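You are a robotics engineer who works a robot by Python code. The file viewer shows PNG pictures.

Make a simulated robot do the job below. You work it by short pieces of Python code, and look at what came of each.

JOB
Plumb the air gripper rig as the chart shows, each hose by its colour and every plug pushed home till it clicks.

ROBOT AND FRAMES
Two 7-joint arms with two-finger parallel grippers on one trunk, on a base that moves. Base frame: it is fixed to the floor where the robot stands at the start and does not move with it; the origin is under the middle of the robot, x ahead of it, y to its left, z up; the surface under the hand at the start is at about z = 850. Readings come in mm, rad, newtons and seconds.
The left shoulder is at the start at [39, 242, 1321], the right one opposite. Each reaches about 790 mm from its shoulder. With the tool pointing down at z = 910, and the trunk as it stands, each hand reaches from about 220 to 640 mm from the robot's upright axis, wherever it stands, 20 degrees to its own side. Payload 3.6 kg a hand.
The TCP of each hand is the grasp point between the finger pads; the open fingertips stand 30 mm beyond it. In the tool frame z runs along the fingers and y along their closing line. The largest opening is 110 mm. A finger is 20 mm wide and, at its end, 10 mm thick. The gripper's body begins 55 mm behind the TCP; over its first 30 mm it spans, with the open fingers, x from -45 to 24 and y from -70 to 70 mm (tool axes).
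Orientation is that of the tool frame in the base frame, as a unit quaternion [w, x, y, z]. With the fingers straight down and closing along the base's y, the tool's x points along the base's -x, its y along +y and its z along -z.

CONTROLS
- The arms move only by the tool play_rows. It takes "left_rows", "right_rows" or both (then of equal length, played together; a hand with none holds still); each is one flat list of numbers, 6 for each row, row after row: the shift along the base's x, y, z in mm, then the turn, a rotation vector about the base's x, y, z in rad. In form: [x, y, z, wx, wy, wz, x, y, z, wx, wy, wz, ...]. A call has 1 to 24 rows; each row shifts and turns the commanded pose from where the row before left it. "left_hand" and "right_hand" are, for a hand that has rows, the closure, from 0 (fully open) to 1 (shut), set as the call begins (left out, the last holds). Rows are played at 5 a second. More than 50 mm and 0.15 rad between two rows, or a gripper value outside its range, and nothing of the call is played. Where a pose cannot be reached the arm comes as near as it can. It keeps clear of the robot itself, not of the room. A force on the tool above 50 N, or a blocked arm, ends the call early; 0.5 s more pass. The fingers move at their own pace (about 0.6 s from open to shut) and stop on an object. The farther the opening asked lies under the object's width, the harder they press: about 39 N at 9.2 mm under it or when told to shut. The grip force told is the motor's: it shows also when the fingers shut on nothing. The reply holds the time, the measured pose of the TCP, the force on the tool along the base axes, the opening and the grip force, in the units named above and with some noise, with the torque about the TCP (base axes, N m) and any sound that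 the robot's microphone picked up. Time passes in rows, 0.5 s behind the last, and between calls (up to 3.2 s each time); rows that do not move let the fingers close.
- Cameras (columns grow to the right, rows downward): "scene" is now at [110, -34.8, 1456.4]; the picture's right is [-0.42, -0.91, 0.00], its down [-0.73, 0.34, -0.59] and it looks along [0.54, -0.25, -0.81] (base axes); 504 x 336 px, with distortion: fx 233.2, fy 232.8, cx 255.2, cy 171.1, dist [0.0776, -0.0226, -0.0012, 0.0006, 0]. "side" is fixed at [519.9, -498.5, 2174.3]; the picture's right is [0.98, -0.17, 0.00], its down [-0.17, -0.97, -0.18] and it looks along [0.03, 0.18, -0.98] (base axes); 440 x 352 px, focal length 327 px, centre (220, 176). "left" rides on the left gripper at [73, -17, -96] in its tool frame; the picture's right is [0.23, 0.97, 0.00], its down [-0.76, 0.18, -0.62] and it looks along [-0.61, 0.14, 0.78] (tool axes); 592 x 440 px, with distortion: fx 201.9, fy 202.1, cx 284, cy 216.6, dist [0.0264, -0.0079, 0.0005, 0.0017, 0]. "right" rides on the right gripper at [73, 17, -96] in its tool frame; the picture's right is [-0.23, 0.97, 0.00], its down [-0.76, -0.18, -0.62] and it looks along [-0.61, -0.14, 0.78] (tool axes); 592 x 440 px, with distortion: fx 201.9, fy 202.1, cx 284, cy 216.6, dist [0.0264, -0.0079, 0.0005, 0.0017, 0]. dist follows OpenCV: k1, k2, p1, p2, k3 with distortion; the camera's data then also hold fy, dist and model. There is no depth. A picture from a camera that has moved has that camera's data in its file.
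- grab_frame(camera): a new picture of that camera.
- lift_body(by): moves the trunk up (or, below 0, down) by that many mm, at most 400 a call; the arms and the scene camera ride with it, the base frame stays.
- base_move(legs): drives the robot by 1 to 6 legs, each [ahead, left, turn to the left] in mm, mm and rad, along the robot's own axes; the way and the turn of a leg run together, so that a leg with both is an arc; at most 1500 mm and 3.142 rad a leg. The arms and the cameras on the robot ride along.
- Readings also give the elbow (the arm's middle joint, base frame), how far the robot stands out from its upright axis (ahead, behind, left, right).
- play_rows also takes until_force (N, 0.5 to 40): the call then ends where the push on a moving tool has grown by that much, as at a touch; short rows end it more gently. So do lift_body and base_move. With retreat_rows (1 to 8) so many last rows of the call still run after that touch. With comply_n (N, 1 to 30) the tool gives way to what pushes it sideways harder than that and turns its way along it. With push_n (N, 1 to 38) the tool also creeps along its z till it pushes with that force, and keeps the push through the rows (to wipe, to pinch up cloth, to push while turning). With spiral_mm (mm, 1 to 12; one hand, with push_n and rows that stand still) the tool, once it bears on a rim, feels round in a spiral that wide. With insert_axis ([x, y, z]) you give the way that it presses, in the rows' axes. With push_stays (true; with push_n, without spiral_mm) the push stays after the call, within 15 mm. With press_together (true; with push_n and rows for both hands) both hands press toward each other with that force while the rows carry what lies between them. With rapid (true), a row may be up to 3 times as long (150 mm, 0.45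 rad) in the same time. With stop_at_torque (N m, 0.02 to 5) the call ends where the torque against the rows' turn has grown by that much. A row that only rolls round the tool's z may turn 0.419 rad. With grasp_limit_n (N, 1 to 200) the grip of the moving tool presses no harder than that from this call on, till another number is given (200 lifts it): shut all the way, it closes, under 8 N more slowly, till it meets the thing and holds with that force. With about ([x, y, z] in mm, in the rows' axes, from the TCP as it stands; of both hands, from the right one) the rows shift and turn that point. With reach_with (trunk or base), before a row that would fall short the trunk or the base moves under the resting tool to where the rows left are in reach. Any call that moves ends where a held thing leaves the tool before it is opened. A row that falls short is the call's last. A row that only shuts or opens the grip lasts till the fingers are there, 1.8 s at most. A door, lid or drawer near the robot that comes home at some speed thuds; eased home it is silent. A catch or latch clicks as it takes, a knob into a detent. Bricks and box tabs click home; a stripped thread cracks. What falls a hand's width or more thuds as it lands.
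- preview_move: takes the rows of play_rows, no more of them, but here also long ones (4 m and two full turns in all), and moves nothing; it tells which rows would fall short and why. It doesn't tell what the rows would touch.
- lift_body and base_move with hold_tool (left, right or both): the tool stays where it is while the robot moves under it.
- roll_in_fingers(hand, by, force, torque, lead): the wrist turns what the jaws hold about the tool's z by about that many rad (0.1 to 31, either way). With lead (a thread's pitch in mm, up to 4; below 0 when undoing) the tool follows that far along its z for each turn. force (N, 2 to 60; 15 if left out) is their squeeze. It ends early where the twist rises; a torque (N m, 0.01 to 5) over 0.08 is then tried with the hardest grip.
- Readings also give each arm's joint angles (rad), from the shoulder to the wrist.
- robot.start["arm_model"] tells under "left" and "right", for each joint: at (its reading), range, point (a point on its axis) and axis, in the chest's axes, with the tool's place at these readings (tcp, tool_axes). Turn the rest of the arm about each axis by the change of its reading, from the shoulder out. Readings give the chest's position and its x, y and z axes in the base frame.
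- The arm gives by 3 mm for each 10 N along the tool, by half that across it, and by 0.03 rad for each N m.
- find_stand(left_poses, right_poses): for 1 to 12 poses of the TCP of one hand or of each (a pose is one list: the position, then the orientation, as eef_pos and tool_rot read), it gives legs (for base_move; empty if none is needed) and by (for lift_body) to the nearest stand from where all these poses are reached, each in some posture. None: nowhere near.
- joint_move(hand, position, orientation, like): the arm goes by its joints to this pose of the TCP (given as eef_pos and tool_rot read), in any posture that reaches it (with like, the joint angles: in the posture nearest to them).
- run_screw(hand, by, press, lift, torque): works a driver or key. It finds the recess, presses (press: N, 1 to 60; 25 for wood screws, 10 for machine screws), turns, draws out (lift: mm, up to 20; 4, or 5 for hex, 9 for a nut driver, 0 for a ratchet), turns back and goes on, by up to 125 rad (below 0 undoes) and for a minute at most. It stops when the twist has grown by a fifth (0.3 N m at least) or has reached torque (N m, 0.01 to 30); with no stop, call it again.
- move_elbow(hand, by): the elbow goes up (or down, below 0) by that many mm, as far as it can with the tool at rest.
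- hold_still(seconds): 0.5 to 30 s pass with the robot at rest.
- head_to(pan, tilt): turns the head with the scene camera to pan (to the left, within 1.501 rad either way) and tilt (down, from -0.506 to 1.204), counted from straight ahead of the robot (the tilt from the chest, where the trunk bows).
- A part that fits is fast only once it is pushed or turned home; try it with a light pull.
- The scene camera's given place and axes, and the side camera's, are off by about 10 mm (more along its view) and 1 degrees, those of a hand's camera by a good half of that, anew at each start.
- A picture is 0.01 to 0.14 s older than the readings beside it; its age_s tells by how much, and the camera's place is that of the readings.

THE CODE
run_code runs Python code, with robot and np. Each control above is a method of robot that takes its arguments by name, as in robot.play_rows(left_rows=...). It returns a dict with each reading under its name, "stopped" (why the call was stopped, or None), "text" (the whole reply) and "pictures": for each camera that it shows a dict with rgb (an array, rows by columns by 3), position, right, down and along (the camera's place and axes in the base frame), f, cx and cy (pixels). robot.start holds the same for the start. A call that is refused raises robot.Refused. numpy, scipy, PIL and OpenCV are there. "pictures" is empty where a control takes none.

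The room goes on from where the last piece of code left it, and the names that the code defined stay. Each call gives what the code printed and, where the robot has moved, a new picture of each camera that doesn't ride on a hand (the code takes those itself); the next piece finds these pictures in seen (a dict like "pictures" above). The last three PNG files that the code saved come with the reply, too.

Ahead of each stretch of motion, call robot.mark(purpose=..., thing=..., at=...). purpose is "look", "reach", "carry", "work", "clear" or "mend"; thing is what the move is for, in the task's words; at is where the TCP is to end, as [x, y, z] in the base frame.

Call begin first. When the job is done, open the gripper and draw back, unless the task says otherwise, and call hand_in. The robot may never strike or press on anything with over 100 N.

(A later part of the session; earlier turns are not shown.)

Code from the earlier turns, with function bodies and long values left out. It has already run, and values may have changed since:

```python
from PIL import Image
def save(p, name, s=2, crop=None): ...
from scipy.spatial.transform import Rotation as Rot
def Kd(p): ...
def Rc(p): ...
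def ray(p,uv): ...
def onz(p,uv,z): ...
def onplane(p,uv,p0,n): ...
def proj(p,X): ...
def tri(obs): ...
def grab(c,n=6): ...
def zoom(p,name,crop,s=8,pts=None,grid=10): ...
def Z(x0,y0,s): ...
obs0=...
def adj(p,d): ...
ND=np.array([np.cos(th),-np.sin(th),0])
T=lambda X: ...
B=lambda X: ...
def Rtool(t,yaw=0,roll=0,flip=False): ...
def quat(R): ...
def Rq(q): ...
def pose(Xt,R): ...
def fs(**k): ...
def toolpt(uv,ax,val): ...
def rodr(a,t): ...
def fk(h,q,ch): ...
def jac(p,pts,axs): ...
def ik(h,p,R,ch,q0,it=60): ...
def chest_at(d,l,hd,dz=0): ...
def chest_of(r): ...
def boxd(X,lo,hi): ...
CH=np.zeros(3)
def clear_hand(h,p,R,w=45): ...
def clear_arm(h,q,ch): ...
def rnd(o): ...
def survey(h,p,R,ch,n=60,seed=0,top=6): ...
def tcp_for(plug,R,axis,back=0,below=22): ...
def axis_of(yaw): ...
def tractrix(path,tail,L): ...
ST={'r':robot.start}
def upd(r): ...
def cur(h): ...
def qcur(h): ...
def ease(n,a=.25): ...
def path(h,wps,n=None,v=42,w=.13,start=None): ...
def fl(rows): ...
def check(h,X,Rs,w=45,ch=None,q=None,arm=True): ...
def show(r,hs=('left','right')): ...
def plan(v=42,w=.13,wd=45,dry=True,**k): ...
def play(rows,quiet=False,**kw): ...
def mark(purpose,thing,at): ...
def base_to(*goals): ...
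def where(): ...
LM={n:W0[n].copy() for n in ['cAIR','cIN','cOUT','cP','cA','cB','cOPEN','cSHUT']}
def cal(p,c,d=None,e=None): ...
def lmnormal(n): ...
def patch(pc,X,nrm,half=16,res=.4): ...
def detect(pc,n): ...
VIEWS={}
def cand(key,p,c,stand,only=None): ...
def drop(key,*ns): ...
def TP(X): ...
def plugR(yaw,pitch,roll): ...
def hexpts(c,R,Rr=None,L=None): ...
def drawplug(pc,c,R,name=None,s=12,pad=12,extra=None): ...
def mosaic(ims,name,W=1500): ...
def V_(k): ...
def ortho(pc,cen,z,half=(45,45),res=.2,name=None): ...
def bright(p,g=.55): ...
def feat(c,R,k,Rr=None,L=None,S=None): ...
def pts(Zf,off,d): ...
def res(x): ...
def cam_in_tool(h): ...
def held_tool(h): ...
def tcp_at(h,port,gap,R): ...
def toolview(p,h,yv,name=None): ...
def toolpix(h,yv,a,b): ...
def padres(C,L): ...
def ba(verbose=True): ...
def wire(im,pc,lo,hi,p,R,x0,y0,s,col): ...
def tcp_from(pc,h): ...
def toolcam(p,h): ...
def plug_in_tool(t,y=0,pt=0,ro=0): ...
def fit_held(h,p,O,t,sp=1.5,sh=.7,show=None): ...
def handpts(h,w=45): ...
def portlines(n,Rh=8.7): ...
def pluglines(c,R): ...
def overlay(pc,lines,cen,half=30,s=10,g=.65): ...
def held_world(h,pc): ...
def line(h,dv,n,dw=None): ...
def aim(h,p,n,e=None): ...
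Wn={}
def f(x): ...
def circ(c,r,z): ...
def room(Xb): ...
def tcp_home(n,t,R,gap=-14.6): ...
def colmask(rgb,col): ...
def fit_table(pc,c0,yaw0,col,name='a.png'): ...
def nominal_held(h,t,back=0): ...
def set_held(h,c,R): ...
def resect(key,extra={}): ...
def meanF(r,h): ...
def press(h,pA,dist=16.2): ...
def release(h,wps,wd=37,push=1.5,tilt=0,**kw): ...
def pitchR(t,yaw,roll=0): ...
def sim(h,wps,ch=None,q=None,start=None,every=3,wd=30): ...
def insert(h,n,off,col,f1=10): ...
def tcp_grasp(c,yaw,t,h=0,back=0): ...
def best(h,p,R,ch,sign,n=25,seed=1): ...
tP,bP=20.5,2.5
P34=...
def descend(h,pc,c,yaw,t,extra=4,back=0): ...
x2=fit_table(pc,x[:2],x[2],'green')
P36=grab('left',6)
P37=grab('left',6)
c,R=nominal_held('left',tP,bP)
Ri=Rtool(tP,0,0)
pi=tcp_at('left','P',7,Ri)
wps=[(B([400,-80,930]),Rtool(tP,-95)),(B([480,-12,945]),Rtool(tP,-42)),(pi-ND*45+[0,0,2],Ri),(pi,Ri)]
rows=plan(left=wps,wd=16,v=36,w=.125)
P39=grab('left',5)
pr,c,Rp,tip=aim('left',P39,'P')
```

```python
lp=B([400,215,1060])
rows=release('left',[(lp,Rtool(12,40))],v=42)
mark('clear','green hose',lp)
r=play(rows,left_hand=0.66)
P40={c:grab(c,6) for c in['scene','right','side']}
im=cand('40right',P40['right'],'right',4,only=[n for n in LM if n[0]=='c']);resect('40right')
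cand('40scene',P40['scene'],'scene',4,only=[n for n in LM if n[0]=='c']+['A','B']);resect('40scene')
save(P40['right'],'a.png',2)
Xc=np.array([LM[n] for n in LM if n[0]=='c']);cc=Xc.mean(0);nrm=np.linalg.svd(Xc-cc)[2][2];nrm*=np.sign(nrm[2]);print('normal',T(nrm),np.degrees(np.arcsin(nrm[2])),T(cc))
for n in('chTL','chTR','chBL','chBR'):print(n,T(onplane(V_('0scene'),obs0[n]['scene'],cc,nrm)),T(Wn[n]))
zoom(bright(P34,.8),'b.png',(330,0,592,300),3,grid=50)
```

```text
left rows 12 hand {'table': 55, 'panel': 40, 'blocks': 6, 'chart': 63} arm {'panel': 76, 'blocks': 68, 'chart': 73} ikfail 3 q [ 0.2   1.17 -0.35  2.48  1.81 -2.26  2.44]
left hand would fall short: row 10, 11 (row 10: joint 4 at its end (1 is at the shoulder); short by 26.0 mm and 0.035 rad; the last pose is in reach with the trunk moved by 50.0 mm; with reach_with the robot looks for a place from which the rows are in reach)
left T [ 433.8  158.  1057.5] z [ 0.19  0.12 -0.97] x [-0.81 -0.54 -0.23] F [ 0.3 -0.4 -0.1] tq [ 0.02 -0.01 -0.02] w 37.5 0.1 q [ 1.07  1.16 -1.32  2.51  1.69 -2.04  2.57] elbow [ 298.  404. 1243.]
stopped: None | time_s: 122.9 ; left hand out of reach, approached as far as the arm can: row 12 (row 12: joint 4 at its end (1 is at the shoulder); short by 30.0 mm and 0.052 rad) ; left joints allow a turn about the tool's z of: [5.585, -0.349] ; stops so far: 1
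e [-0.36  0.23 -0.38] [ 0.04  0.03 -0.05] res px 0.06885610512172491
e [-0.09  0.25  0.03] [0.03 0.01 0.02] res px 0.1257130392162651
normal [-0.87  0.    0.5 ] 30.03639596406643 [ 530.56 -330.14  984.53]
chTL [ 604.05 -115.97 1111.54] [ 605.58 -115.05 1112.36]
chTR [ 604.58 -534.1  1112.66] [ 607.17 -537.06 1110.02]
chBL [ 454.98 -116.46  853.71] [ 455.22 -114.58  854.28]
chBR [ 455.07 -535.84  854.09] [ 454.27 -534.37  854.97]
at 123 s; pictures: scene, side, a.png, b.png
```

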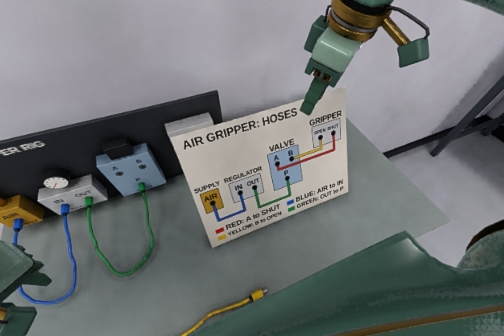

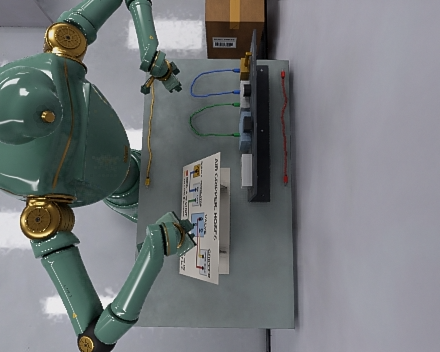

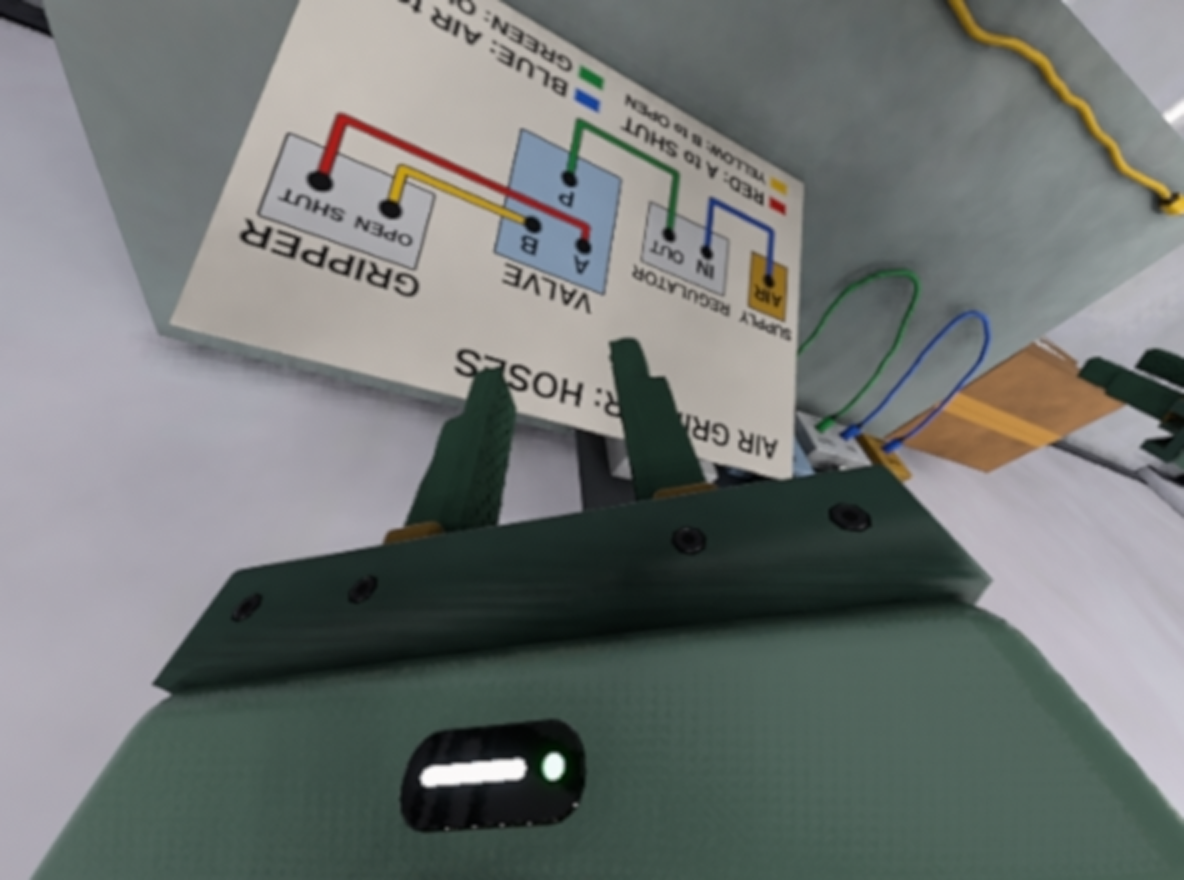

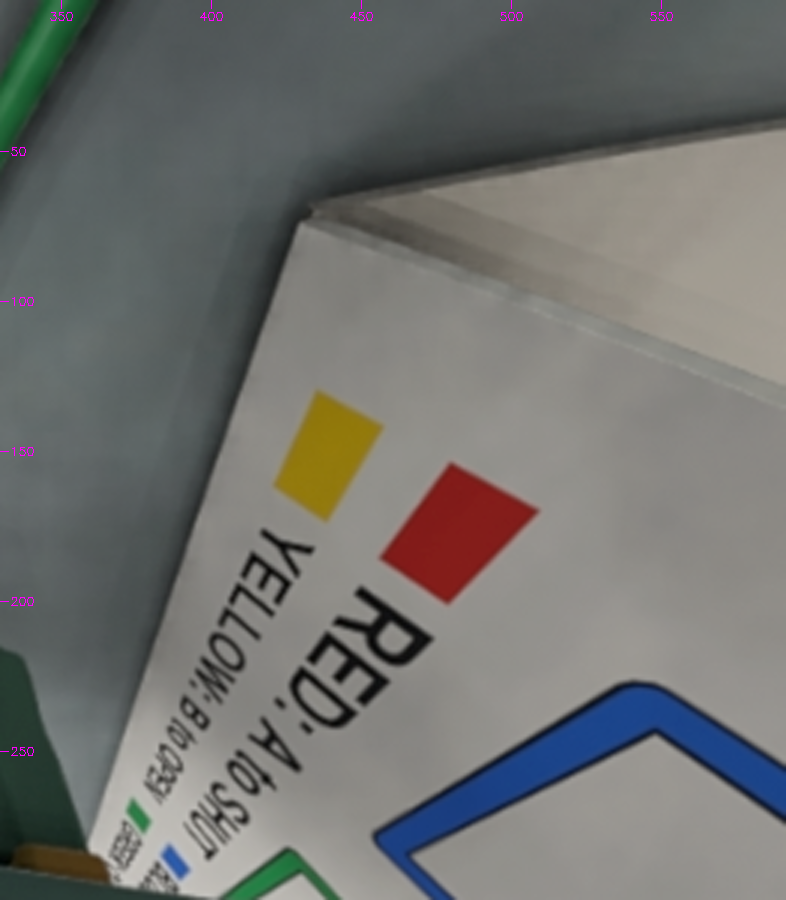

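```python
up=B([.5005,0,.8657]);cn=B([-.8657,0,.5005])
def chart_tcp(l,depth=6): return B([604.5,l,1112])-cn*1.5-up*depth
def relrows(h,wps):
    p,R=cur(h);o=[]
    for q,Q in wps:
        o.append(np.r_[q-p,Rot.from_matrix(Q@R.T).as_rotvec()]);p,R=q,Q
    return np.array(o)
for t,l0 in[(-20,-345),(-10,-340),(0,-330),(-25,-330)]:
    R=Rtool(t,90,-30.04);g=chart_tcp(l0);pre=g-R[:,2]*60
    w=[(B([570,l0-5,1205]),Rtool(t/2+6,70,-15)),(pre,R),(g,R),(g+[0,0,6],R),(g+B([0,-90,6]),R),(g+B([0,-175,6]),R)]
    rw,X,Rs=path('right',w,n=24)
    print(t,l0,robot.preview_move(right_rows=fl(rw))['text']);check('right',X,Rs,38)
```

```text
-20 -345 right hand would fall short: row 12, 13, 14 (row 12: joint 5 at its end (1 is at the shoulder); short by 9.0 mm and 0.07 rad; another posture of the arm reaches the last pose; with reach_with the robot looks for a place from which the rows are in reach)
right rows 24 hand {'panel': 62, 'chart': 11} arm {} ikfail 5 q [ 1.7   0.73 -1.91  1.15  2.6  -2.52 -0.28]
-10 -340 right hand would fall short: row 12, 13, 14 (row 12: joint 5 at its end (1 is at the shoulder); short by 6.0 mm and 0.035 rad; another posture of the arm reaches the last pose; with reach_with the robot looks for a place from which the rows are in reach)
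right rows 24 hand {'panel': 70, 'chart': 11} arm {} ikfail 4 q [ 1.55  0.76 -1.59  1.08  2.74 -2.75 -0.1 ]
0 -330 right hand would fall short: row 13, 14 (row 13: joint 5 at its end (1 is at the shoulder); short by 17.0 mm and 0.105 rad; another posture of the arm reaches the last pose; with reach_with the robot looks for a place from which the rows are in reach)
right rows 24 hand {'panel': 72, 'chart': 11} arm {} ikfail 4 q [ 1.56  0.77 -1.6   1.02  2.8  -2.63 -0.21]
-25 -330 right hand would fall short: row 12, 13, 14 (row 12: joint 5 at its end (1 is at the shoulder); short by 18.0 mm and 0.105 rad; another posture of the arm reaches the last pose; with reach_with the robot looks for a place from which the rows are in reach)
right rows 24 hand {'panel': 47, 'chart': 11} arm {} ikfail 5 q [ 1.79  0.66 -2.1   1.2   2.58 -2.39 -0.32]
at 123 s; pictures: scene, side
```

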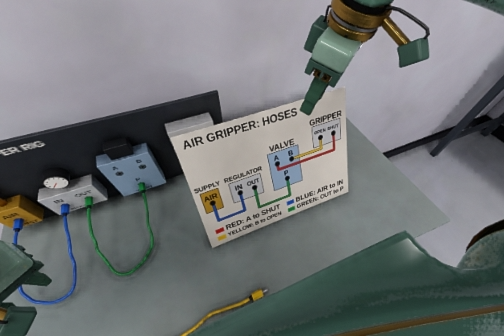

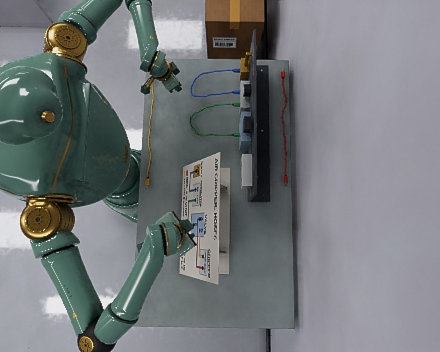

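```python
Rch=Rtool(-12,90,-30.04);gch=chart_tcp(-345)
Rpre=Rtool(-12,90,-17);tipg=gch+Rch[:,2]*30
pre=tipg+up*52-Rpre[:,2]*30
w1=[(B([570,-350,1195]),Rtool(-2,72,-8)),(pre,Rpre)]
w2=[(tipg+up*22-Rtool(-12,90,-25)[:,2]*30,Rtool(-12,90,-25)),(gch,Rch)]
w3=[(gch+[0,0,6],Rch),(gch+B([0,-90,6]),Rch),(gch+B([0,-175,6]),Rch)]
rw,X,Rs=path('right',w1+w2+w3,n=24);print(robot.preview_move(right_rows=fl(rw))['text']);check('right',X,Rs,46)
rows=plan(right=w1,wd=46,v=30)
```

```text
every row is in reach
right rows 24 hand {'panel': 73, 'chart': 15} arm {} ikfail 0 q [ 1.56  0.76 -1.62  1.08  2.71 -2.74 -0.12]
right rows 11 hand {'chart': 26} arm {} ikfail 0 q [ 1.59  0.54 -1.47  1.32  2.69 -2.66  0.3 ]
every row is in reach
at 123 s; pictures: scene, side
```

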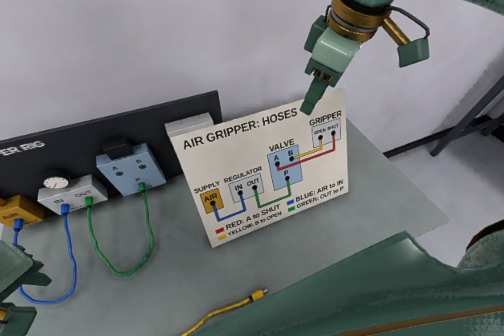

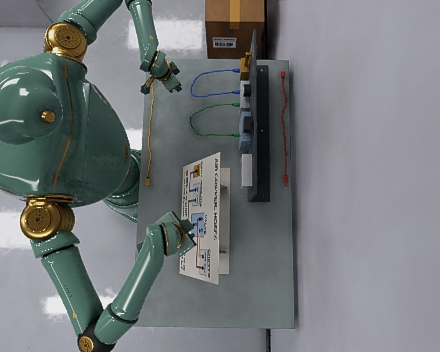

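```python
rows=plan(right=w1+w2,wd=46,v=24,w=.11)
if 'every row' in robot.preview_move(right_rows=fl(rows['right'][:24]))['text']:
    mark('reach','chart',gch)
    r=play(rows,right_hand=0.58)
    P41=grab('right',5);pc=cal(P41,'right');p,R=tcp_from(pc,'right');print('tcp off',T(gch-p),(gch-p)@R,'by reading',(gch-cur('right')[0])@R)
    E=[np.array([B([604.5,l,1112])-cn*k for l in np.linspace(-535,-116,40)]) for k in(0,3)]
    mosaic([overlay(pc,[(E,(255,0,0))],gch,110,4)],'a.png')
```

```text
right rows 16 hand {'panel': 70, 'chart': 17} arm {} ikfail 0 q [ 1.56  0.48 -1.64  1.18  2.83 -2.65  0.21]
every row is in reach
right T [ 600.8 -343.9 1105.6] z [-0.49 -0.21 -0.85] x [ 0.1  -0.98  0.18] F [ 1.  -0.4 -1.4] tq [ 0.   -0.01 -0.06] w 46.7 0.0 q [ 1.63  0.47 -1.76  1.19  2.8  -2.49  0.08] elbow [ 459. -468. 1316.]
stopped: None | time_s: 126.7 ; right joints allow a turn about the tool's z of: [3.316, -3.316] ; stops so far: 1
tcp off [ 1.01 -2.13  1.39] [ 2.44 -0.17 -1.22] by reading [ 1.37 -1.48 -1.11]
at 127 s; pictures: scene, side, a.png
```

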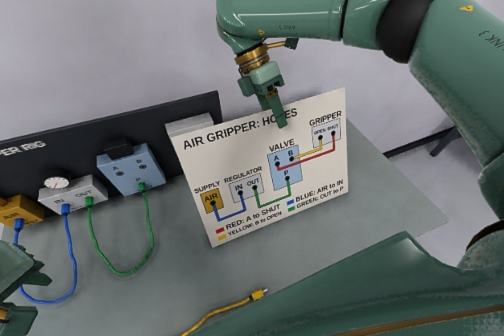

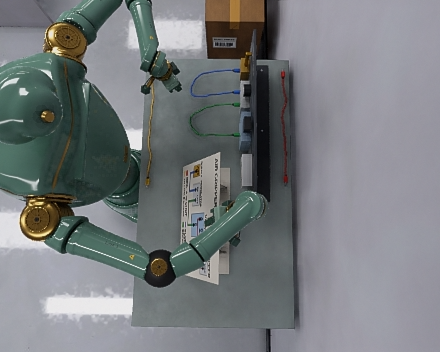

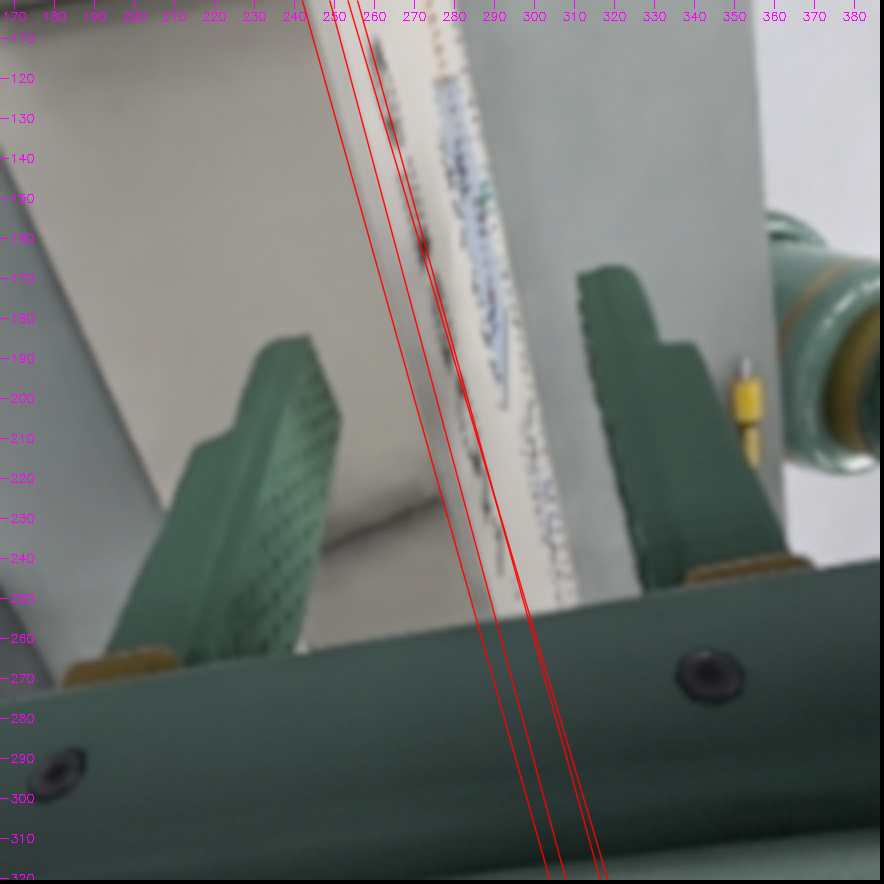

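```python
r=play({'right':np.zeros((1,6))},right_hand=1.0,grasp_limit_n=39)
CH0=cur('right')
mark('carry','chart',gch+B([0,-175,0]))
rows=np.zeros((7,6));rows[:4,2]=2
r=play({'right':rows},until_force=12);print(meanF(r,'right'),T(cur('right')[0]-CH0[0]))
S42=grab('scene',4)
mosaic([zoom(P40['scene'],None,(190,190,290,270),6),zoom(S42,None,(190,190,290,270),6)],'a.png')
```

```text
right T [ 600.9 -344.2 1106.1] z [-0.49 -0.21 -0.85] x [ 0.1  -0.98  0.18] F [ 0.5 -0.4  0.7] tq [ 0.03 -0.03 -0.02] w 2.6 39.3 q [ 1.63  0.47 -1.77  1.19  2.8  -2.5   0.08] elbow [ 459. -468. 1316.]
stopped: None | time_s: 127.3 ; right joints allow a turn about the tool's z of: [3.316, -3.316] ; stops so far: 1
right T [ 600.9 -344.5 1114.5] z [-0.48 -0.21 -0.85] x [ 0.11 -0.98  0.18] F [-0.2 -0.1 -3. ] tq [-0.02 -0.18  0.  ] w 2.6 38.8 q [ 1.68  0.48 -1.81  1.2   2.82 -2.47  0.06] elbow [ 459. -468. 1327.]
stopped: None | time_s: 128.9 ; right joints allow a turn about the tool's z of: [3.142, -3.142] ; stops so far: 1
[-0.22 -0.13 -2.73] [ 0.06 -0.29  8.4 ]
at 129 s; pictures: scene, side, a.png
```

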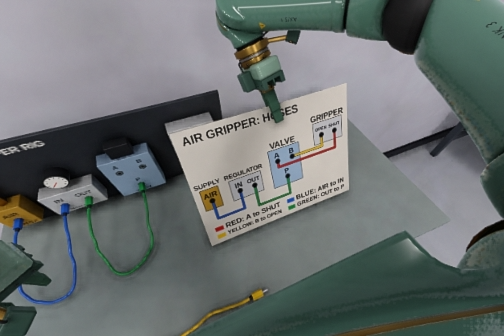

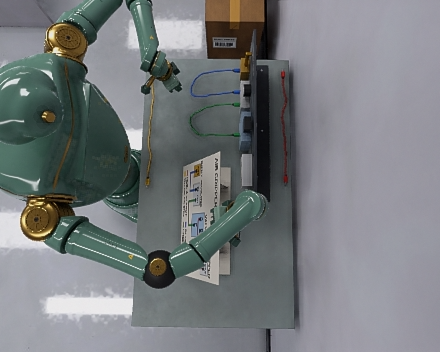

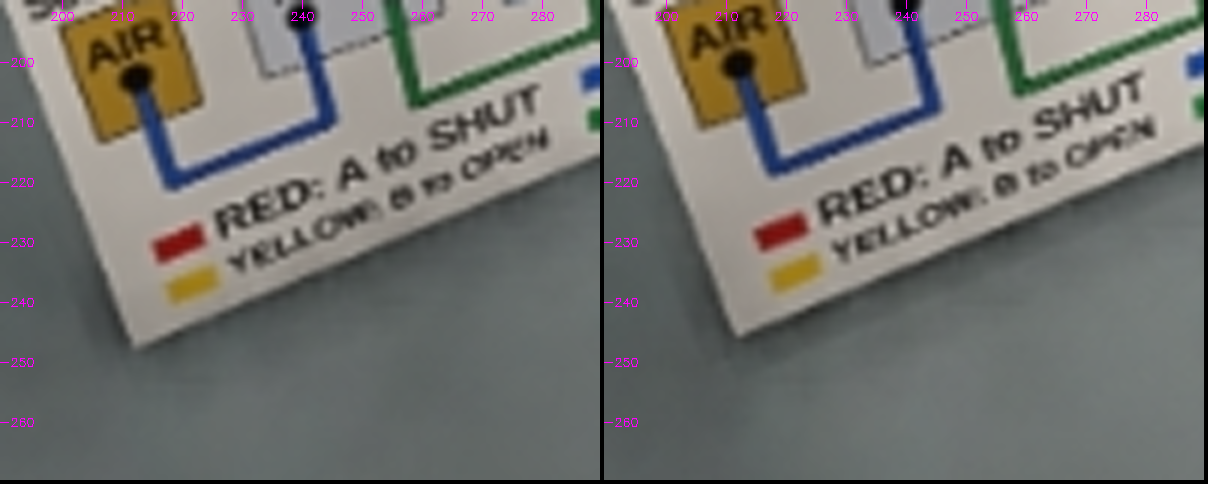

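```python
p,R=cur('right')
rows=plan(right=[(p+B([0,-165,0]),R),(p+B([0,-175,-7.8]),R)],v=18,wd=6)
if 'every row' in robot.preview_move(right_rows=fl(rows['right'][:24]))['text']:
    rows={'right':np.vstack([rows['right'],np.zeros((2,6))])}
    r=play(rows);print(meanF(r,'right'),T(cur('right')[0]-CH0[0]))
```

```text
right rows 13 hand {'panel': 75, 'chart': -7} arm {} ikfail 0 q [ 1.6   0.77 -1.72  1.1   2.65 -2.6  -0.24]
every row is in reach
right T [ 600.8 -519.9 1108.2] z [-0.48 -0.21 -0.85] x [ 0.1  -0.98  0.18] F [-0.3  0.3 -2.4] tq [-0.09 -0.17 -0.03] w 2.6 39.1 q [ 1.65  0.76 -1.8   1.1   2.65 -2.53 -0.29] elbow [ 417. -545. 1320.]
stopped: None | time_s: 132.0 ; right joints allow a turn about the tool's z of: [3.665, -2.967] ; stops so far: 1
[-0.45 -0.31 -2.15] [  -0.1 -175.7    2.1]
at 132 s; pictures: scene, side
```

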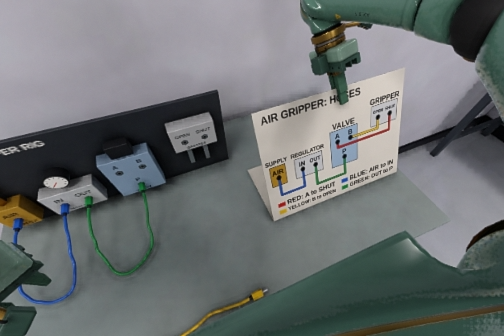

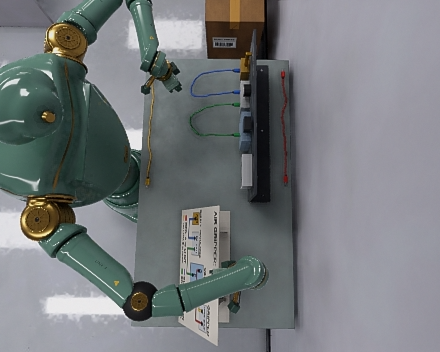

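```python
rows=np.zeros((4,6));rows[0,2]=-1.7
r=play({'right':rows});print(meanF(r,'right'),T(cur('right')[0]-CH0[0]))
CH[:]=[0,-175.5,0]
for n in [k for k in LM if k[0]=='c']: pass
p,R=cur('right');tipg=p+R[:,2]*30;R1=Rtool(-12,90,-24);R2=Rtool(-10,90,-14)
rr=B([470,-470,1180])
w=[(tipg+up*25-R1[:,2]*30,R1),(tipg+up*58-R2[:,2]*30,R2),(B([560,-505,1200]),Rtool(0,88,-4)),(rr,Rtool(10,88))]
rows=plan(right=w,wd=38,v=30,w=.12)
if 'every row' in robot.preview_move(right_rows=fl(rows['right'][:24]))['text'] and meanF(r,'right')[2]>-1.2:
    mark('clear','chart',rr)
    r=play({'right':np.vstack([np.zeros((2,6)),rows['right']])},right_hand=0.66)
P43={c:grab(c,6) for c in['scene','right','left']}
zoom(P43['scene'],'a.png',(150,100,240,180),10)
Image.fromarray(np.vstack([cand('43'+c,P43[c],c,4,only=['A','B','OPEN','SHUT']) for c in['scene','left','right']])[:,:500]).save('b.png')
```

```text
right T [ 601.4 -520.7 1106.2] z [-0.49 -0.21 -0.85] x [ 0.1  -0.98  0.18] F [-0.3 -1.   2.2] tq [ 0.    0.03 -0.03] w 2.6 39.3 q [ 1.65  0.76 -1.81  1.09  2.65 -2.53 -0.3 ] elbow [ 415. -544. 1315.]
stopped: None | time_s: 132.9 ; right joints allow a turn about the tool's z of: [3.665, -2.967] ; stops so far: 1
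[ 0.35 -0.83  2.26] [   0.47 -176.5     0.1 ]
right rows 11 hand {'chart': 12} arm {} ikfail 0 q [ 1.72  1.48 -1.5   2.14  2.42 -1.93 -0.22]
every row is in reach
right T [ 469.3 -471.8 1179.9] z [ 0.01  0.17 -0.99] x [-0.04 -0.98 -0.17] F [-0.5  0.3 -0.1] tq [-0.01  0.01  0.01] w 37.5 0.0 q [ 1.71  1.48 -1.5   2.15  2.42 -1.93 -0.22] elbow [ 228. -659. 1326.]
stopped: None | time_s: 136.5 ; right joints allow a turn about the tool's z of: [3.142, -2.793] ; stops so far: 1
at 137 s; pictures: scene, side, a.png, b.png
```

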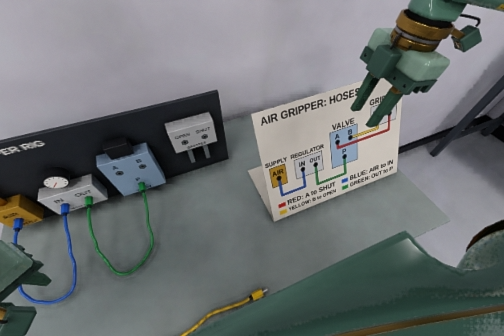

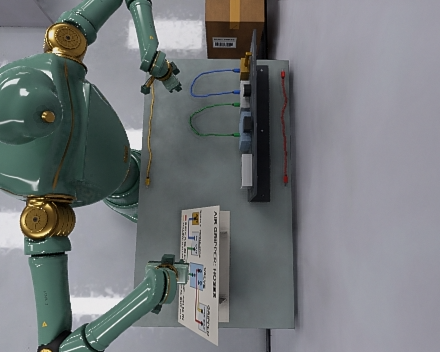

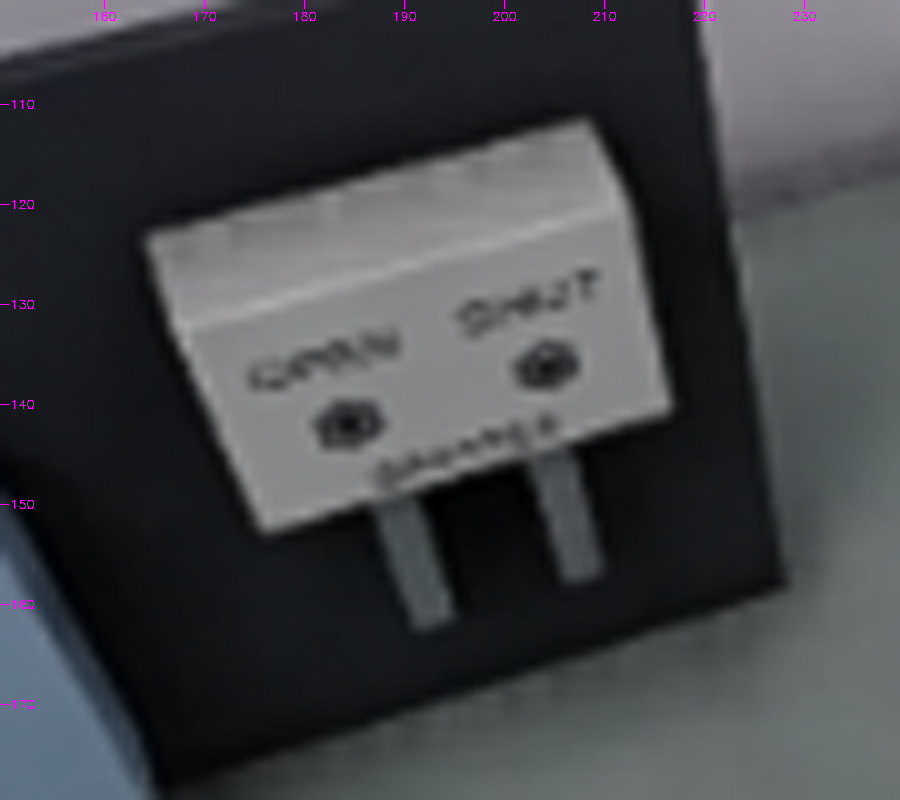

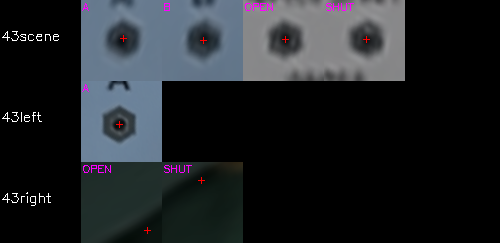

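```python
VIEWS['43right']['obs']={};ba(3)
xy=fit_table(V_('43scene'),(313,-177),-90,'yellow')
Rg=Rtool(12,-90);pg=tcp_grasp(xy[:2],-90,12)
wy=[(B([400,20,1020]),Rtool(12,-35)),(pg+B([12,25,80]),Rtool(12,-82)),(pg+[0,0,22],Rg)]
Ri=Rtool(12,0,18);pi=tcp_home('OPEN',12,Ri,gap=7)
q=sim('left',wy+[(pg,Rg),(pg+[0,0,25],Rg),(B([400,-185,980]),Rtool(12,-72,5)),(B([520,-160,1030]),Rtool(12,-28,14)),(pi-ND*40,Ri),(pi,Ri),(pi+ND*22,Ri)],every=5)
rows=plan(left=wy,wd=38)
```

```text
scene [ 0.33  4.62 -4.11] [-0.29 -0.84 -0.8 ] sd [1.04 2.24 0.94]
left [ 3.51 -3.51  5.56] [ 0.33  0.28 -0.26] sd [0.45 0.47 0.65]
right [ 2.3   1.39 -2.96] [0.29 0.22 0.46] sd [0.63 0.54 0.74]
AIR [682.44 276.61 918.66] sd [0.79 0.68 0.8 ]
IN [682.6  181.99 918.32] sd [0.77 0.63 0.77]
OUT [682.48 130.05 918.29] sd [0.66 0.66 0.73]
P [682.19   7.12 908.53] sd [0.53 0.67 0.61]
A [682.31  34.09 973.34] sd [0.51 0.63 0.59]
B [682.16 -19.86 973.3 ] sd [0.52 0.64 0.6 ]
OPEN [ 682.11 -137.74 1013.15] sd [0.61 0.81 0.73]
SHUT [ 682.06 -189.59 1013.11] sd [0.66 0.99 0.74]
40scene e [-0.01  0.19  0.05] [ 0.01 -0.    0.01] {}
43scene e [-0.01  0.13 -0.03] [0.02 0.01 0.03] {}
43left e [ 0.05 -0.62  0.61] [-0.05 -0.06 -0.06] {}
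plug [ 312.62 -177.19  -85.71]
[[ 433.18  157.02 1057.7     0.99    1.13   -1.23    2.48    1.72   -2.09    2.57    0.    126.17  178.14]
 [ 433.64  146.2  1055.97    0.57    0.97   -0.76    2.48    1.83   -2.43    2.49    0.    122.49  176.45]
 [ 421.62   89.72 1041.16    0.36    0.65   -0.6     2.48    1.91   -2.79    2.14    0.     95.08  161.63]
 [ 389.     -9.49 1012.4     0.29    0.4    -0.81    2.46    1.76   -2.83    1.62    1.     35.96  132.91]
 [ 323.64 -148.62  957.97    0.17    0.07   -1.1     2.16    1.23   -2.53    0.78    1.    -46.49   78.47]
 [ 395.37 -185.59  977.47    0.29   -0.13   -0.92    1.92    1.35   -2.6     0.87    1.    -22.63   96.43]
 [ 498.66 -164.56 1026.06    0.43   -0.23   -0.62    1.81    1.4    -2.67    1.32    1.    -20.15  104.7 ]
 [ 594.73 -132.04 1036.42    0.57   -0.22   -0.45    1.63    1.09   -2.34    1.47    1.     -5.87   69.48]
 [ 662.21 -130.17 1036.47    0.77   -0.21   -0.43    1.31    1.02   -2.1     1.31    1.      9.52    4.7 ]
 [ 665.03 -130.17 1036.47    0.78   -0.21   -0.43    1.3     1.02   -2.08    1.3     1.     10.15    1.88]]
fails 15 min arm -47.29616113163353 min hand 1.884083192028811
left rows 22 hand {'table': 23} arm {'self': -46} ikfail 12 q [ 0.22  0.1  -1.23  1.97  1.01 -2.15  0.48]
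left hand would fall short: row 6, 16, 17, 18, 19, 20, 21, 22 (row 6: joint 4 at its end (1 is at the shoulder); short by 15.0 mm and 0.14 rad; the last pose is in reach with the trunk moved by 50.0 mm; with reach_with the robot looks for a place from which the rows are in reach)
at 137 s; pictures: scene, side, a.png
```

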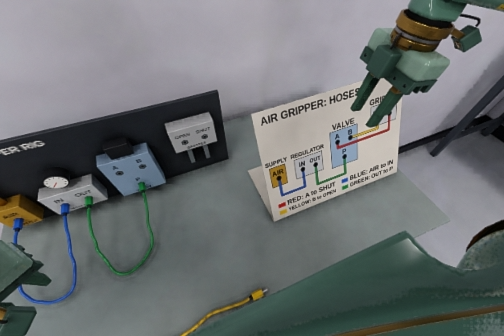

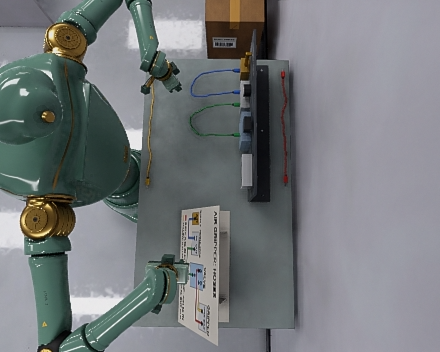

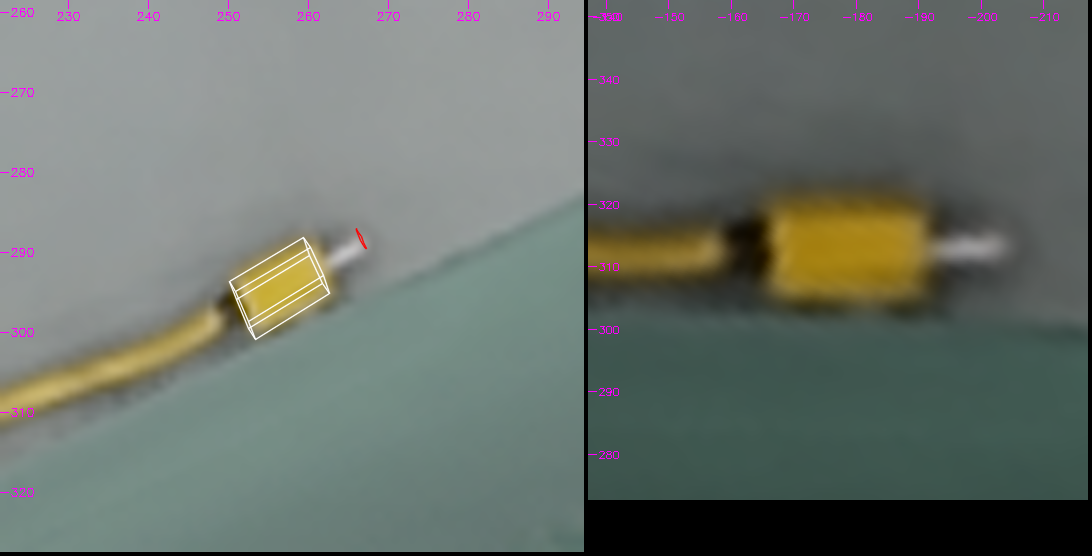

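```python
def ride(h,ch1):
    c0,R0=chest_of(ST['r']);p,R=cur(h);M=ch1[1]@R0.T;return ch1[0]+M@(p-c0),M@R
for st in[(60,-150,-12),(50,-130,-15)]:
    ch=chest_at(*st,10);s0=ride('left',ch);print(T(s0[0]))
    wy=[(B([425,-50,1000]),Rtool(12,-30)),(pg+B([25,15,65]),Rtool(12,-80)),(pg+[0,0,22],Rg)]
    q=sim('left',wy+[(pg,Rg),(pg+[0,0,25],Rg),(B([400,-185,980]),Rtool(12,-72,5)),(B([520,-160,1030]),Rtool(12,-28,14)),(pi-ND*40,Ri),(pi,Ri),(pi+ND*22,Ri)],ch=ch,start=s0,every=4)
survey('left',pg,Rg,chest_at(60,-150,-12,10));
```

```text
[ 413.83   46.53 1068.92]
[[ 413.83   46.53 1068.92    0.99    1.13   -1.23    2.48    1.72   -2.09    2.57    0.    126.17  189.35]
 [ 415.87   35.89 1060.85    0.72    1.04   -0.96    2.48    1.73   -2.25    2.5     0.    120.63  181.31]
 [ 421.58   -3.23 1032.14    0.64    0.91   -0.95    2.41    1.57   -2.19    2.09    1.    116.56  152.64]
 [ 423.97  -59.05  994.78    0.58    0.75   -0.98    2.26    1.42   -2.06    1.47    1.    120.63  115.29]
 [ 373.41 -126.7   968.19    0.57    0.57   -1.12    2.21    1.34   -2.03    1.05    1.     82.96   88.7 ]
 [ 312.62 -171.55  882.03    0.45    0.43   -1.28    1.99    1.06   -1.77    0.52    1.     42.16    2.54]
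 [ 418.54 -181.24  990.38    0.7     0.4    -1.04    1.97    1.53   -2.04    0.96    1.     95.85  108.89]
 [ 496.23 -165.08 1025.44    0.78    0.44   -0.9     1.86    1.58   -1.99    1.28    1.    104.66  105.22]
 [ 573.37 -138.86 1035.73    0.81    0.44   -0.79    1.7     1.47   -1.9     1.53    1.    107.92   85.35]
 [ 648.21 -130.17 1036.47    0.91    0.36   -0.73    1.38    1.4    -1.8     1.42    1.     99.91   18.7 ]
 [ 665.03 -130.17 1036.47    0.94    0.33   -0.72    1.29    1.39   -1.77    1.35    1.     88.8     1.88]]
fails 5 min arm 42.164513575889174 min hand 1.884083192028811
[ 413.63   47.75 1068.92]
[[ 413.63   47.75 1068.92    0.99    1.13   -1.23    2.48    1.72   -2.09    2.57    0.    126.17  189.35]
 [ 415.85   36.14 1060.32    0.74    1.05   -0.98    2.48    1.72   -2.24    2.5     0.    120.16  180.77]
 [ 421.9    -5.85 1030.02    0.66    0.91   -0.98    2.39    1.56   -2.17    2.09    1.    118.83  150.52]
 [ 422.57  -64.03  992.38    0.61    0.73   -1.01    2.24    1.42   -2.04    1.48    1.    123.6   112.88]
 [ 368.99 -130.9   965.96    0.6     0.55   -1.14    2.18    1.33   -2.01    1.07    1.     86.63   86.47]
 [ 312.62 -171.55  890.94    0.5     0.42   -1.29    1.99    1.1    -1.78    0.59    1.     51.03   11.45]
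 [ 421.6  -180.62  992.08    0.73    0.41   -1.04    1.94    1.52   -2.      0.99    1.     98.14  110.53]
 [ 497.88 -164.72 1025.87    0.8     0.45   -0.91    1.83    1.57   -1.95    1.3     1.    107.51  104.86]
 [ 574.16 -138.55 1035.78    0.83    0.47   -0.81    1.68    1.46   -1.86    1.56    1.    111.57   84.75]
 [ 648.44 -130.17 1036.47    0.93    0.39   -0.75    1.36    1.4    -1.76    1.44    1.    100.12   18.47]
 [ 665.03 -130.17 1036.47    0.96    0.36   -0.74    1.27    1.39   -1.74    1.37    1.     88.8     1.88]]
fails 5 min arm 51.02565260240149 min hand 1.884083192028811
   [ 1.12  0.38 -2.02  1.99  1.08 -1.26  0.87] elbow [ 416.  115. 1174.] {'self': 59} 0.53
   [ 0.73  0.47 -1.59  1.99  1.09 -1.57  0.66] elbow [ 349.  153. 1103.] {'self': 55} 0.53
   [ 0.62  0.46 -1.47  1.99  1.08 -1.64  0.61] elbow [ 328.  156. 1087.] {'self': 50} 0.53
   [ 0.52  0.45 -1.36  1.99  1.07 -1.71  0.55] elbow [ 305.  157. 1072.] {'self': 46} 0.53
   [ 0.48  0.44 -1.31  1.99  1.06 -1.74  0.53] elbow [ 295.  157. 1066.] {'self': 43} 0.53
   [ 1.39  0.2  -2.33  1.99  1.01 -0.98  1.09] elbow [ 446.   58. 1239.] {'self': 59} 0.23
at 137 s; pictures: none, as the robot has not moved
```

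```python
mark('reach','yellow hose plug',B([414,48,1060]))
r=upd(robot.base_move(legs=base_to((50,-130,-15))));show(r);where()
wy=[(B([445,0,1015]),Rtool(12,-5)),(B([410,-95,975]),Rtool(12,-48)),(pg+B([15,10,55]),Rtool(12,-83)),(pg+[0,0,22],Rg)]
rows=plan(left=wy,wd=38,w=.135)
if 'every row' in robot.preview_move(left_rows=fl(rows['left'][:24]))['text']:
    mark('reach','yellow hose plug',pg)
    r=play(rows,left_hand=0.66)
    P44=grab('left',6);pc=cal(P44,'left');x=fit_table(pc,xy[:2],-90,'yellow')
```

```text
left T [ 412.2   51.4 1056.3] z [ 0.22  0.07 -0.97] x [-0.93 -0.3  -0.23] F [ 0.9 -0.8  0. ] tq [-0.02  0.06  0.01] w 37.5 0.0 q [ 1.07  1.16 -1.32  2.51  1.7  -2.04  2.57] elbow [ 350.  325. 1244.]
right T [ 280.5 -565.1 1180. ] z [ 0.06  0.17 -0.98] x [-0.3  -0.94 -0.18] F [ 0.2 -0.8  0.3] tq [ 0.03  0.02 -0.04] w 37.5 0.1 q [ 1.71  1.48 -1.5   2.15  2.42 -1.93 -0.22] elbow [  -2. -685. 1330.]
stopped: None | time_s: 138.4 ; stops so far: 1
base [  46.64 -126.26] -14.81641226606488 chest [  67.   -132.15 1320.  ] [0.0496, -0.0244, 0.9985] out [397.0, 286.0, 580.0, 615.0]
left rows 18 hand {'table': 23} arm {'self': 60} ikfail 2 q [ 0.66  0.44 -1.41  2.04  1.19 -1.77  0.72]
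every row is in reach
left T [ 312.9 -173.1  901.5] z [ 0.01 -0.21 -0.98] x [-0.    0.98 -0.21] F [0.6 0.1 0.6] tq [ 0.02  0.   -0.01] w 37.5 0.2 q [ 0.81  0.45 -1.57  2.04  1.19 -1.66  0.78] elbow [ 369.  147. 1104.]
stopped: None | time_s: 142.5 ; left joints allow a turn about the tool's z of: [4.363, -2.793] ; stops so far: 1
plug [ 311.73 -177.77  -91.05]
at 142 s; pictures: scene, side, a.png
```

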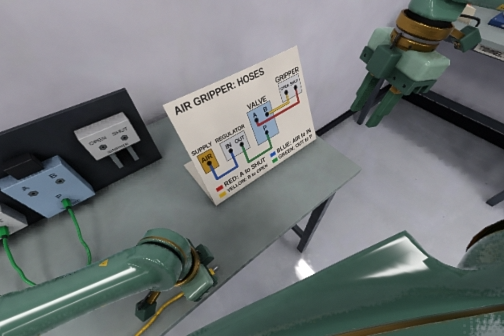

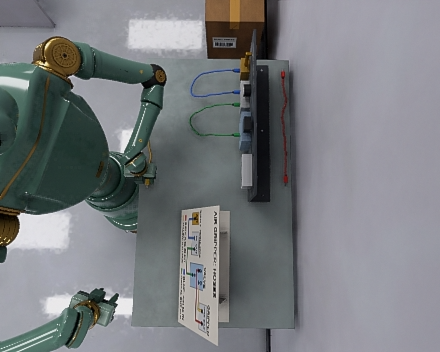

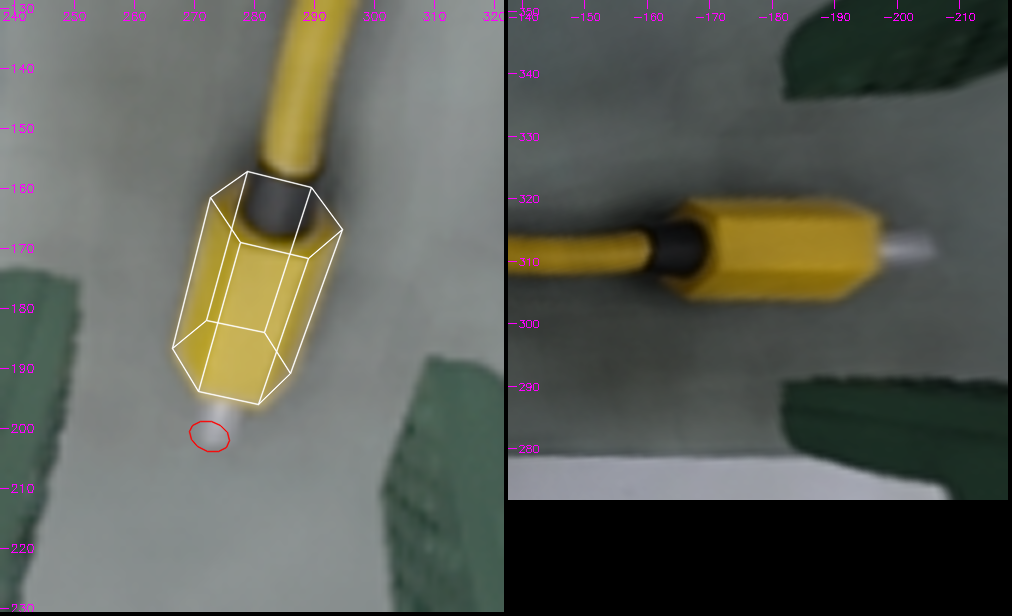

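```python
r=descend('left',pc,x[:2],-90.3,12)
r=play({'left':np.zeros((1,6))},left_hand=1.0,grasp_limit_n=25)
P45=grab('left',6)
c,R=nominal_held('left',12);set_held('left',c,R)
mosaic([drawplug(bright(toolcam(P45,'left')),c,R,pad=10),zoom(bright(P45),None,(255,165,300,225),11,grid=5)],'a.png')
Ri=Rtool(12,0,15);pi=tcp_at('left','OPEN',7,Ri);p,R=cur('left')
wps=[(p+B([3,-2,25]),R),(B([420,-190,975]),Rtool(12,-80,3)),(B([545,-170,1025]),Rtool(12,-45,10)),(pi-ND*35,Rtool(12,-3,15)),(pi,Ri)]
rows=plan(left=wps,wd=16,v=34,w=.125)
```

```text
shift [  0.56  -0.06 -22.38] turn [ 0.04  0.33 -0.25]
left T [ 312.1 -172.8  881.3] z [-0.01 -0.21 -0.98] x [ 0.    0.98 -0.21] F [-1.   1.1  1.1] tq [ 0.01 -0.03  0.03] w 37.5 0.0 q [ 0.78  0.45 -1.57  1.98  1.15 -1.59  0.71] elbow [ 365.  151. 1100.]
stopped: stopped in row 8 (left hand): the force on the tool changed by as much as was asked; the commanded pose now lies on the row's line, as far along as the tool got | time_s: 144.6 ; left joints allow a turn about the tool's z of: [4.363, -2.967] ; stops so far: 1 ; stopped in row 8 (left hand): the force on the tool changed by as much as was asked; the commanded pose now lies on the row's line, as far along as the tool got
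left T [ 312.2 -172.6  881.2] z [-0.01 -0.21 -0.98] x [ 0.    0.98 -0.21] F [ 0.9 -0.6  0.8] tq [ 0.01 -0.03  0.01] w 14.8 24.1 q [ 0.78  0.45 -1.57  1.98  1.15 -1.59  0.71] elbow [ 365.  151. 1100.]
stopped: None | time_s: 145.7 ; left joints allow a turn about the tool's z of: [4.363, -2.967] ; stops so far: 1
left rows 21 hand {'table': 2, 'panel': 43, 'blocks': 24} arm {'self': 67} ikfail 0 q [ 1.19  0.51 -1.2   1.38  1.57 -1.56  1.54]
every row is in reach
at 146 s; pictures: scene, side, a.png
```

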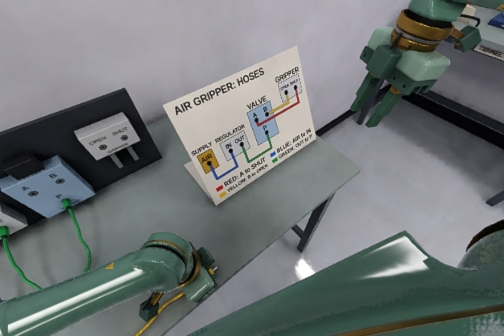

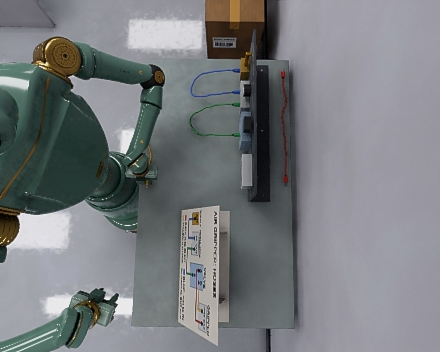

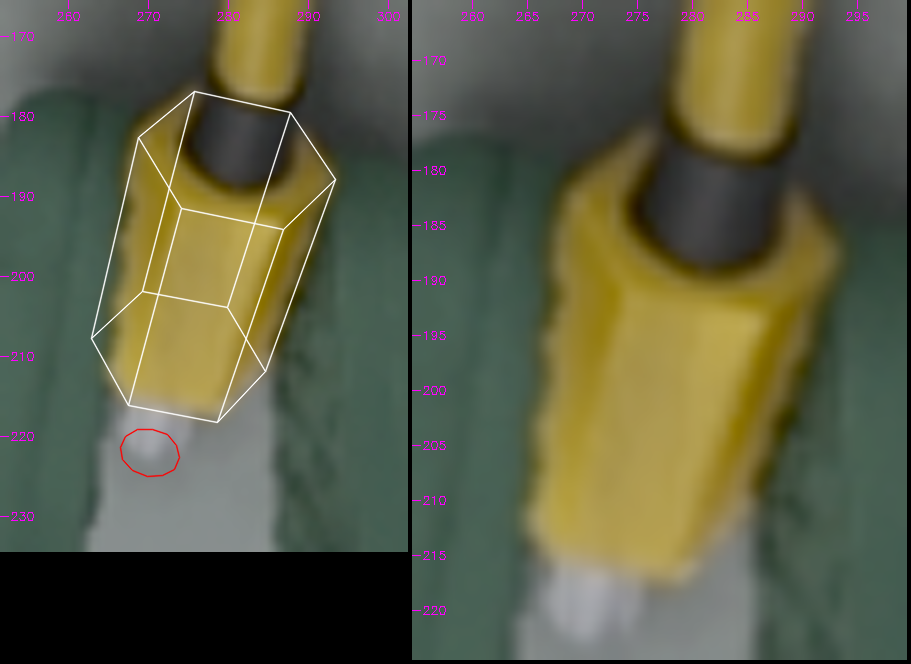

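```python
set_held('left',*nominal_held('left',12,-.7))
mark('carry','yellow hose to OPEN',pi)
r=play(rows)
P46=grab('left',6);pr,c,Rp,tip=aim('left',P46,'OPEN');print('by TCP reading',T(tcp_at('left','OPEN',0,cur('left')[1])-cur('left')[0]))
im=cand('46left',P46,'left',5,only=['SHUT','A','B'])
mosaic([overlay(pr,[(portlines('OPEN',9),(255,0,0)),(pluglines(c,Rp),(255,255,255))],tip,25,12),overlay(pr,[],tip,25,12),im[:,:400]],'a.png');save(P46,'b.png',2)
```

```text
left T [ 642.9 -132.1 1038.9] z [ 0.21 -0.25 -0.94] x [-0.98 -0.05 -0.21] F [ 0.3  0.7 -0.5] tq [-0.   -0.04  0.02] w 14.8 24.1 q [ 1.21  0.52 -1.22  1.38  1.58 -1.55  1.54] elbow [ 436.  153. 1213.]
stopped: None | time_s: 150.2 ; left joints allow a turn about the tool's z of: [4.538, -1.396] ; stops so far: 1
port - tip [ 7.61 -0.37 -1.06] axis [57.3   0.03  0.38]
by TCP reading [ 7.7   0.59 -2.07]
at 151 s; pictures: scene, side, a.png, b.png
```

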